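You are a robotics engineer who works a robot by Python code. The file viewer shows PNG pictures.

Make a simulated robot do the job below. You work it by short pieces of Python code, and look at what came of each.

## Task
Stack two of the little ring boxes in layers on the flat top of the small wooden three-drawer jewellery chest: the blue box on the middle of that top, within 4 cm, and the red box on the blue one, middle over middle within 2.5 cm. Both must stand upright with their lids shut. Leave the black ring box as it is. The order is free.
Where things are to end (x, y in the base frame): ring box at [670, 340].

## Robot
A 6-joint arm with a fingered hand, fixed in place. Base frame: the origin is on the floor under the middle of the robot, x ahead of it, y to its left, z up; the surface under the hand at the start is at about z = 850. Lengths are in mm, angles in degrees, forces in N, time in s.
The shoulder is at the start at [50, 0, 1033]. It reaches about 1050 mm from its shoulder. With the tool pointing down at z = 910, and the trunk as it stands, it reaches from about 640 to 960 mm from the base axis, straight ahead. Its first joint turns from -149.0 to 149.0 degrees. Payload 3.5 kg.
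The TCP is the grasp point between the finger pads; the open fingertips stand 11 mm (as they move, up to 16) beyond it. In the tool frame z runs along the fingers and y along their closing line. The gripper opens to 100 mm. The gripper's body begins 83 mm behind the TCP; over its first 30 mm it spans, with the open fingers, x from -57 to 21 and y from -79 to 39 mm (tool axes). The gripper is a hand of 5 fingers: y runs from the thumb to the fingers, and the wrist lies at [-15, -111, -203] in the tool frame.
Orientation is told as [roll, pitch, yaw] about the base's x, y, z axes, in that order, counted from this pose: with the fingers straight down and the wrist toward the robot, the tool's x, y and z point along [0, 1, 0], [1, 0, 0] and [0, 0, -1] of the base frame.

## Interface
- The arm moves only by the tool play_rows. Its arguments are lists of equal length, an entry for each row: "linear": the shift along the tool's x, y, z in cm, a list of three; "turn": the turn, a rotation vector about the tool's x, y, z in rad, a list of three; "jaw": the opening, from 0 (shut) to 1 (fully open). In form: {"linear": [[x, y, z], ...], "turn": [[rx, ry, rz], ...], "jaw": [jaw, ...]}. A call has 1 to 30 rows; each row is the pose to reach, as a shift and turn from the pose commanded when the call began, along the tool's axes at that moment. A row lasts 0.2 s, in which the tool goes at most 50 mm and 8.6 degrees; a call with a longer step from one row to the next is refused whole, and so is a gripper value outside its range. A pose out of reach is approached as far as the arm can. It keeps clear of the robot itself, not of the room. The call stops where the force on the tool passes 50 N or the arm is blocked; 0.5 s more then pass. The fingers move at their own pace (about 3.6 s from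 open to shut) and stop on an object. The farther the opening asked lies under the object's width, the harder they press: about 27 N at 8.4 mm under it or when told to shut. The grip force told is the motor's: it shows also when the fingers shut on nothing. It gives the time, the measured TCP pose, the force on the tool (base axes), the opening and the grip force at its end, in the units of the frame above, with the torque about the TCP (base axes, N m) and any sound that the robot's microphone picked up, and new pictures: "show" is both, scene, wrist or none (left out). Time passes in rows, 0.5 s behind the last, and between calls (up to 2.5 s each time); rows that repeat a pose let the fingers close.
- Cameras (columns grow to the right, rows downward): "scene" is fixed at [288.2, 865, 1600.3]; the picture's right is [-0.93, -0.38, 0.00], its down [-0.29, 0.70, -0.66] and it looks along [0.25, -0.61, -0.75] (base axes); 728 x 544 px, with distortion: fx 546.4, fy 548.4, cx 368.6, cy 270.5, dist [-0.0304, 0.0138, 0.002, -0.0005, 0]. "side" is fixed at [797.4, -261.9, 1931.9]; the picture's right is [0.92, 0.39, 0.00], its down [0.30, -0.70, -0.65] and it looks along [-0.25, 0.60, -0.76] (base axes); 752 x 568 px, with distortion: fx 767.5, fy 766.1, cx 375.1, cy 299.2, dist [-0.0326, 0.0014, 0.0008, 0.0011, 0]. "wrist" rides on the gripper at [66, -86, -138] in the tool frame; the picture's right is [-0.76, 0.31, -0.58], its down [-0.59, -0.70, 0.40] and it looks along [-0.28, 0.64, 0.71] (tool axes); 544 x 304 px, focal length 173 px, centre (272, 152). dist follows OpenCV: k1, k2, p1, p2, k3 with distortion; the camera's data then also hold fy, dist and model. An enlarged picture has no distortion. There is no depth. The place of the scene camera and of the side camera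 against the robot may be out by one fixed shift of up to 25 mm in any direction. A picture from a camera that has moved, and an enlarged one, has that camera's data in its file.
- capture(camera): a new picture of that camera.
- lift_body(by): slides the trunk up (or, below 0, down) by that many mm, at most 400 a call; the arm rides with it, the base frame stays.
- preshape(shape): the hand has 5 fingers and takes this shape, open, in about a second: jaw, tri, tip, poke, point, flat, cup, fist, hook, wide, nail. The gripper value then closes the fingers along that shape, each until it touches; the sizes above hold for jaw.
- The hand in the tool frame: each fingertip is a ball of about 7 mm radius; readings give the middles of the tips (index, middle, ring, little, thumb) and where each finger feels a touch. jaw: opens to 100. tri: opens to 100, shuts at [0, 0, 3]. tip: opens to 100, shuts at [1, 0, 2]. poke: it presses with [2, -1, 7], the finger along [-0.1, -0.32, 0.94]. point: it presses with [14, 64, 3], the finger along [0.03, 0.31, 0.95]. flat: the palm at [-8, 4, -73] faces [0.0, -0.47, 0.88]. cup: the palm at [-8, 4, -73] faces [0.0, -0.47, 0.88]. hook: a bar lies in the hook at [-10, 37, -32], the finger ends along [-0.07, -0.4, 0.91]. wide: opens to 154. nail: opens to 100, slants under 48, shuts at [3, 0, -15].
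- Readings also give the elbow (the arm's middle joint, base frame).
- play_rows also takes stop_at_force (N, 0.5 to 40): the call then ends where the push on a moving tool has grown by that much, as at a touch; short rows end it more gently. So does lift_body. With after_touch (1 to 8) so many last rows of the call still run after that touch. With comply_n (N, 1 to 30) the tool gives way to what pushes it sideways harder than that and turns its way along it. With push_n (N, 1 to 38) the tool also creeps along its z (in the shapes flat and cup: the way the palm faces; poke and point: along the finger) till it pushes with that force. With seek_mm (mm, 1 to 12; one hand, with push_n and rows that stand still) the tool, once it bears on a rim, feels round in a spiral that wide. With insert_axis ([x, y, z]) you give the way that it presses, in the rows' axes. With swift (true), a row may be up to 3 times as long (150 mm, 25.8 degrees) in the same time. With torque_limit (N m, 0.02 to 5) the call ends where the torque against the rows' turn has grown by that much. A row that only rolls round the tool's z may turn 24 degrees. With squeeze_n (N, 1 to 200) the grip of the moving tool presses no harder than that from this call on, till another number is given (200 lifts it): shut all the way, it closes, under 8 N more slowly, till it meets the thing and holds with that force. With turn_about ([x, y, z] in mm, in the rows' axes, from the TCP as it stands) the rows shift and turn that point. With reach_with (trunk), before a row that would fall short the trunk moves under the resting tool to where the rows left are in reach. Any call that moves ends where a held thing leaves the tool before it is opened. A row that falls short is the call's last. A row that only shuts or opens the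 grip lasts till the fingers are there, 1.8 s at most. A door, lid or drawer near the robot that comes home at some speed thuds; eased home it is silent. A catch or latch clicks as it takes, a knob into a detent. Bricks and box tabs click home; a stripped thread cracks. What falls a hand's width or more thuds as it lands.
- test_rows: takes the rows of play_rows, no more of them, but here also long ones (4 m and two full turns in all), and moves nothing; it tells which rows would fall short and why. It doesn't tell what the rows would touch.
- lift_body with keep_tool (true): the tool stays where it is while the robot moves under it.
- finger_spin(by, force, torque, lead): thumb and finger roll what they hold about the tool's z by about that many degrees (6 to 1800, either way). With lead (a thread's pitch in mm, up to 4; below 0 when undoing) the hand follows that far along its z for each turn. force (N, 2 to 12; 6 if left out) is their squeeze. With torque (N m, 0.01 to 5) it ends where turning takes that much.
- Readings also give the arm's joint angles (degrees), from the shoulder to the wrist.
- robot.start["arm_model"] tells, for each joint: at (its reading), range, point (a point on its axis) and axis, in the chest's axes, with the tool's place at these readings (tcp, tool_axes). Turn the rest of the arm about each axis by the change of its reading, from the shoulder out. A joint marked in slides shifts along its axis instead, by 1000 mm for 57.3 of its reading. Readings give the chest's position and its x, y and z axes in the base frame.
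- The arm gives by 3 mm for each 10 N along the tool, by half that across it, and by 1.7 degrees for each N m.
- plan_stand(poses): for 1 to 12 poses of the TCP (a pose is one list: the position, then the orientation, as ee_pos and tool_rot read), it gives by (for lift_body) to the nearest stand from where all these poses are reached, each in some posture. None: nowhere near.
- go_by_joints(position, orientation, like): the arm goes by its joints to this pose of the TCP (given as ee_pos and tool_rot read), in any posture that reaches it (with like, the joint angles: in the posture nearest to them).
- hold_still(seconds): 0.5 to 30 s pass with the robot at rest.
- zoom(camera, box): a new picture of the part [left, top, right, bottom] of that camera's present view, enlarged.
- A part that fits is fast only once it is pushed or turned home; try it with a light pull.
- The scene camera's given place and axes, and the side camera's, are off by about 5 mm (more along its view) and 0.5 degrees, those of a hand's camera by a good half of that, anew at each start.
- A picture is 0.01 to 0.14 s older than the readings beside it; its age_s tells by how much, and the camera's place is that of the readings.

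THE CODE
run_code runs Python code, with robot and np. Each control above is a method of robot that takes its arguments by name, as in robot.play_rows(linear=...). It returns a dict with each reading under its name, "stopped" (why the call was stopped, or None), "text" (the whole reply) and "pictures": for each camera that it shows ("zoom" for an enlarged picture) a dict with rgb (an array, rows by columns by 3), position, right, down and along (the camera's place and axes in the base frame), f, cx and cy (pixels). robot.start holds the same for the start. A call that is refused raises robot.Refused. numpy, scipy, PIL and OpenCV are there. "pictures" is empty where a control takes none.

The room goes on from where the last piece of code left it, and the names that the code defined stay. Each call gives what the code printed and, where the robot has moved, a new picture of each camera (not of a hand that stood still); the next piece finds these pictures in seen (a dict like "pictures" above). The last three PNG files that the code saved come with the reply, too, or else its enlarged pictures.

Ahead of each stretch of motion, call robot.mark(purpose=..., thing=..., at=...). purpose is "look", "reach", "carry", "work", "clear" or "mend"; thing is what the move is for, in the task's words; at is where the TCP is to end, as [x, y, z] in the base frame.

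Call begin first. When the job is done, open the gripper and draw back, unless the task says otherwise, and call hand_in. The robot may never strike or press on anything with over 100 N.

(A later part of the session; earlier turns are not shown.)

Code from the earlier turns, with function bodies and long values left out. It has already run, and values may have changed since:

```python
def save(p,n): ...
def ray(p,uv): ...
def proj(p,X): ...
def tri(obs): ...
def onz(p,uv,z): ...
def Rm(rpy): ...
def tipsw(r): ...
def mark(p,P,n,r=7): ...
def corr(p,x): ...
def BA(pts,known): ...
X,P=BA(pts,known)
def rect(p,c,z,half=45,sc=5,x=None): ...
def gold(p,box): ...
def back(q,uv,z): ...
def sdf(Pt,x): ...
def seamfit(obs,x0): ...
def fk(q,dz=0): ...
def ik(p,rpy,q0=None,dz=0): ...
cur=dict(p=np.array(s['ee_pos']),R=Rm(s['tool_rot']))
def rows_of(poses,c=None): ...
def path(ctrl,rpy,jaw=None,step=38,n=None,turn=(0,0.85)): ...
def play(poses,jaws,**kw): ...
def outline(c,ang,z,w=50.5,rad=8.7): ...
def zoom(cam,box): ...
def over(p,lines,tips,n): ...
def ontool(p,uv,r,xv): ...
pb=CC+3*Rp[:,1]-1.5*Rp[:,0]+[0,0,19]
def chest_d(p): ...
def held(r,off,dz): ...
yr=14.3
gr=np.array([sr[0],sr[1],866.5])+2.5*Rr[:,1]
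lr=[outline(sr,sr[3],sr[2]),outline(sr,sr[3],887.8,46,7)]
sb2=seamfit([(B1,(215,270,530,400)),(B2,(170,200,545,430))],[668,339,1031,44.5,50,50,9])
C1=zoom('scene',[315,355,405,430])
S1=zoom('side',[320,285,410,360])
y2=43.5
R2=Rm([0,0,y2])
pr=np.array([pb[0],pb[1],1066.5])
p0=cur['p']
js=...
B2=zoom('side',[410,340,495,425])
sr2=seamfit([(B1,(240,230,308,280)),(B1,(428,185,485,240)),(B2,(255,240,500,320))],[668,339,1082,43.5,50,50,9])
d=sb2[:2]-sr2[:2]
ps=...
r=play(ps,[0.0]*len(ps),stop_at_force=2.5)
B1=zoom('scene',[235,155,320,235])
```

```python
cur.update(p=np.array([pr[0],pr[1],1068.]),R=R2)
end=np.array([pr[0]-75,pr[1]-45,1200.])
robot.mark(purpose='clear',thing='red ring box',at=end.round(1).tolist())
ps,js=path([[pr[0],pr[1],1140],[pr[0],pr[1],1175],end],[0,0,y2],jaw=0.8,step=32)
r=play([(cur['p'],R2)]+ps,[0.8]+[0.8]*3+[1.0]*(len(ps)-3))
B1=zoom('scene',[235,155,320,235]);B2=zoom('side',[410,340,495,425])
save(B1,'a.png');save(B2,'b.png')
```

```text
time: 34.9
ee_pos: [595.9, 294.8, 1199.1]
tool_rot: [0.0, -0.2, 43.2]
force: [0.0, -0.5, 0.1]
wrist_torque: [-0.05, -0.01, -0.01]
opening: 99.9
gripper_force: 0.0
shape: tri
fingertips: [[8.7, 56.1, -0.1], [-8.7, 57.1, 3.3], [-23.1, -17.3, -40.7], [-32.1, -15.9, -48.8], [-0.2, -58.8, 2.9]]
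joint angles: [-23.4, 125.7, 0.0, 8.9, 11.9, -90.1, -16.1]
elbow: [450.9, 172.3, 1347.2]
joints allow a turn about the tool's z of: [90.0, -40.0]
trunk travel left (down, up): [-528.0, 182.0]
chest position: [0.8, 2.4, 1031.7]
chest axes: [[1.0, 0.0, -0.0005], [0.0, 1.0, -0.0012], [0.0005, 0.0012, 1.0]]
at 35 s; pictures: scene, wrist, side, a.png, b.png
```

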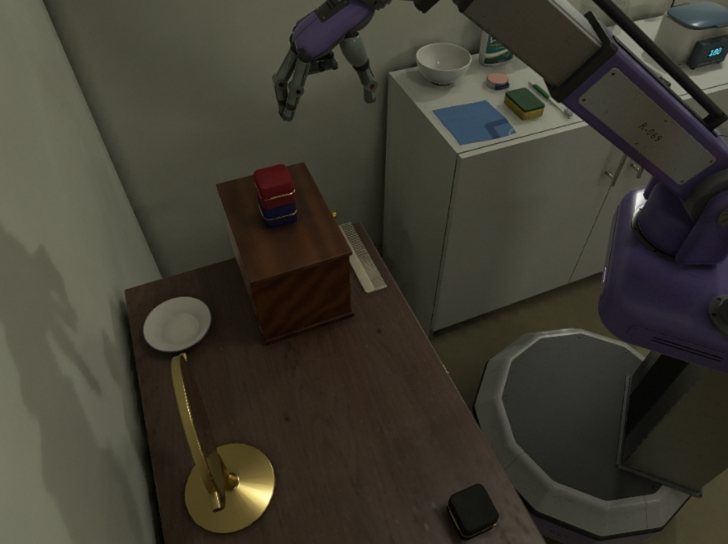

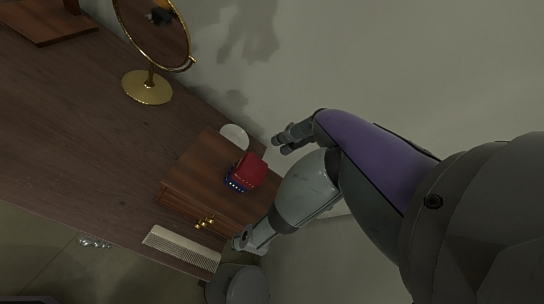

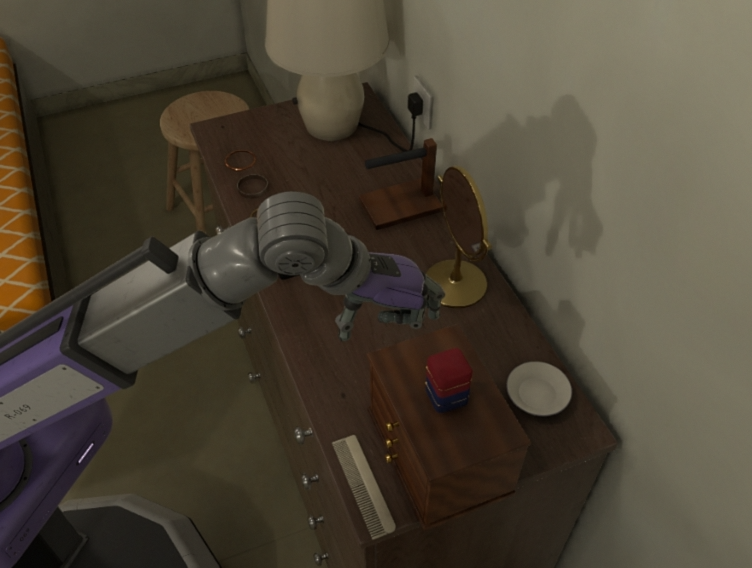

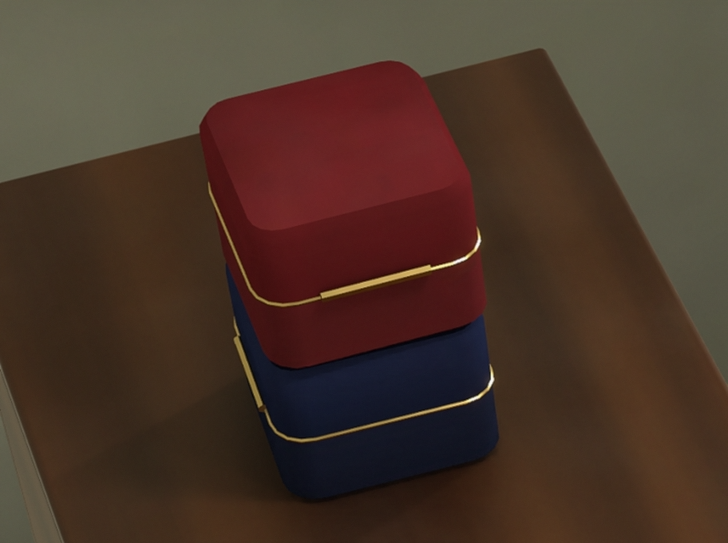

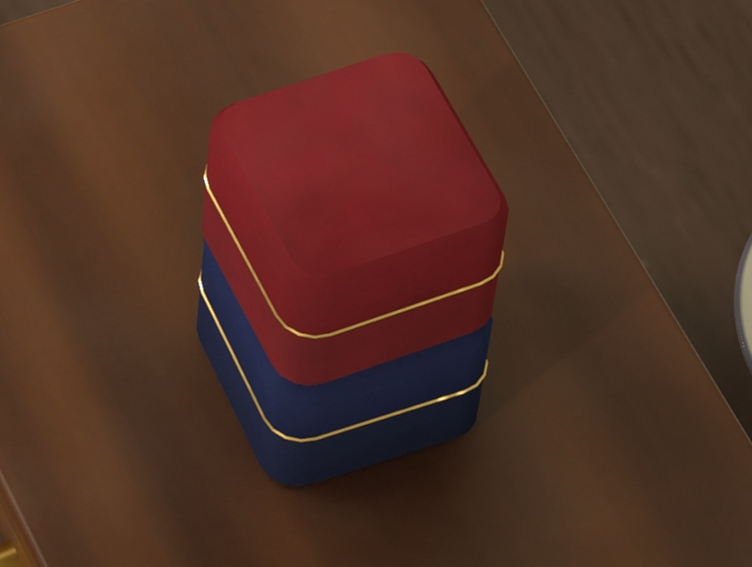

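```python
fr=seamfit([(B1,(200,175,318,312)),(B1,(434,220,490,272)),(B2,(245,245,510,345))],[668,339,1070,43.5,50,50,9])
fb=seamfit([(B1,(270,360,500,450)),(B2,(235,355,495,450))],[668,339,1031,43.5,50,50,9])
mid=np.mean([P[k] for k in list(P)[:4]],0)
print('blue-chest',np.linalg.norm(fb[:2]-mid[:2]),'red-blue',np.linalg.norm(fr[:2]-fb[:2]),'dz',fr[2]-fb[2])
```

```text
[447, 133, 980] [ 668.6  338.5 1071.2   44.6   50.6   49.8    8.5] 0.18639400820101037
[627, 943] [ 669.   339.  1031.5   43.    50.5   49.7    8.5] 0.14354846169302118
blue-chest 1.90013933681292 red-blue 0.6717225449407748 dz 39.67348537643011
at 35 s; pictures: none, as the robot has not moved
```

Request:
hand_in()

```text
Handed in.
```

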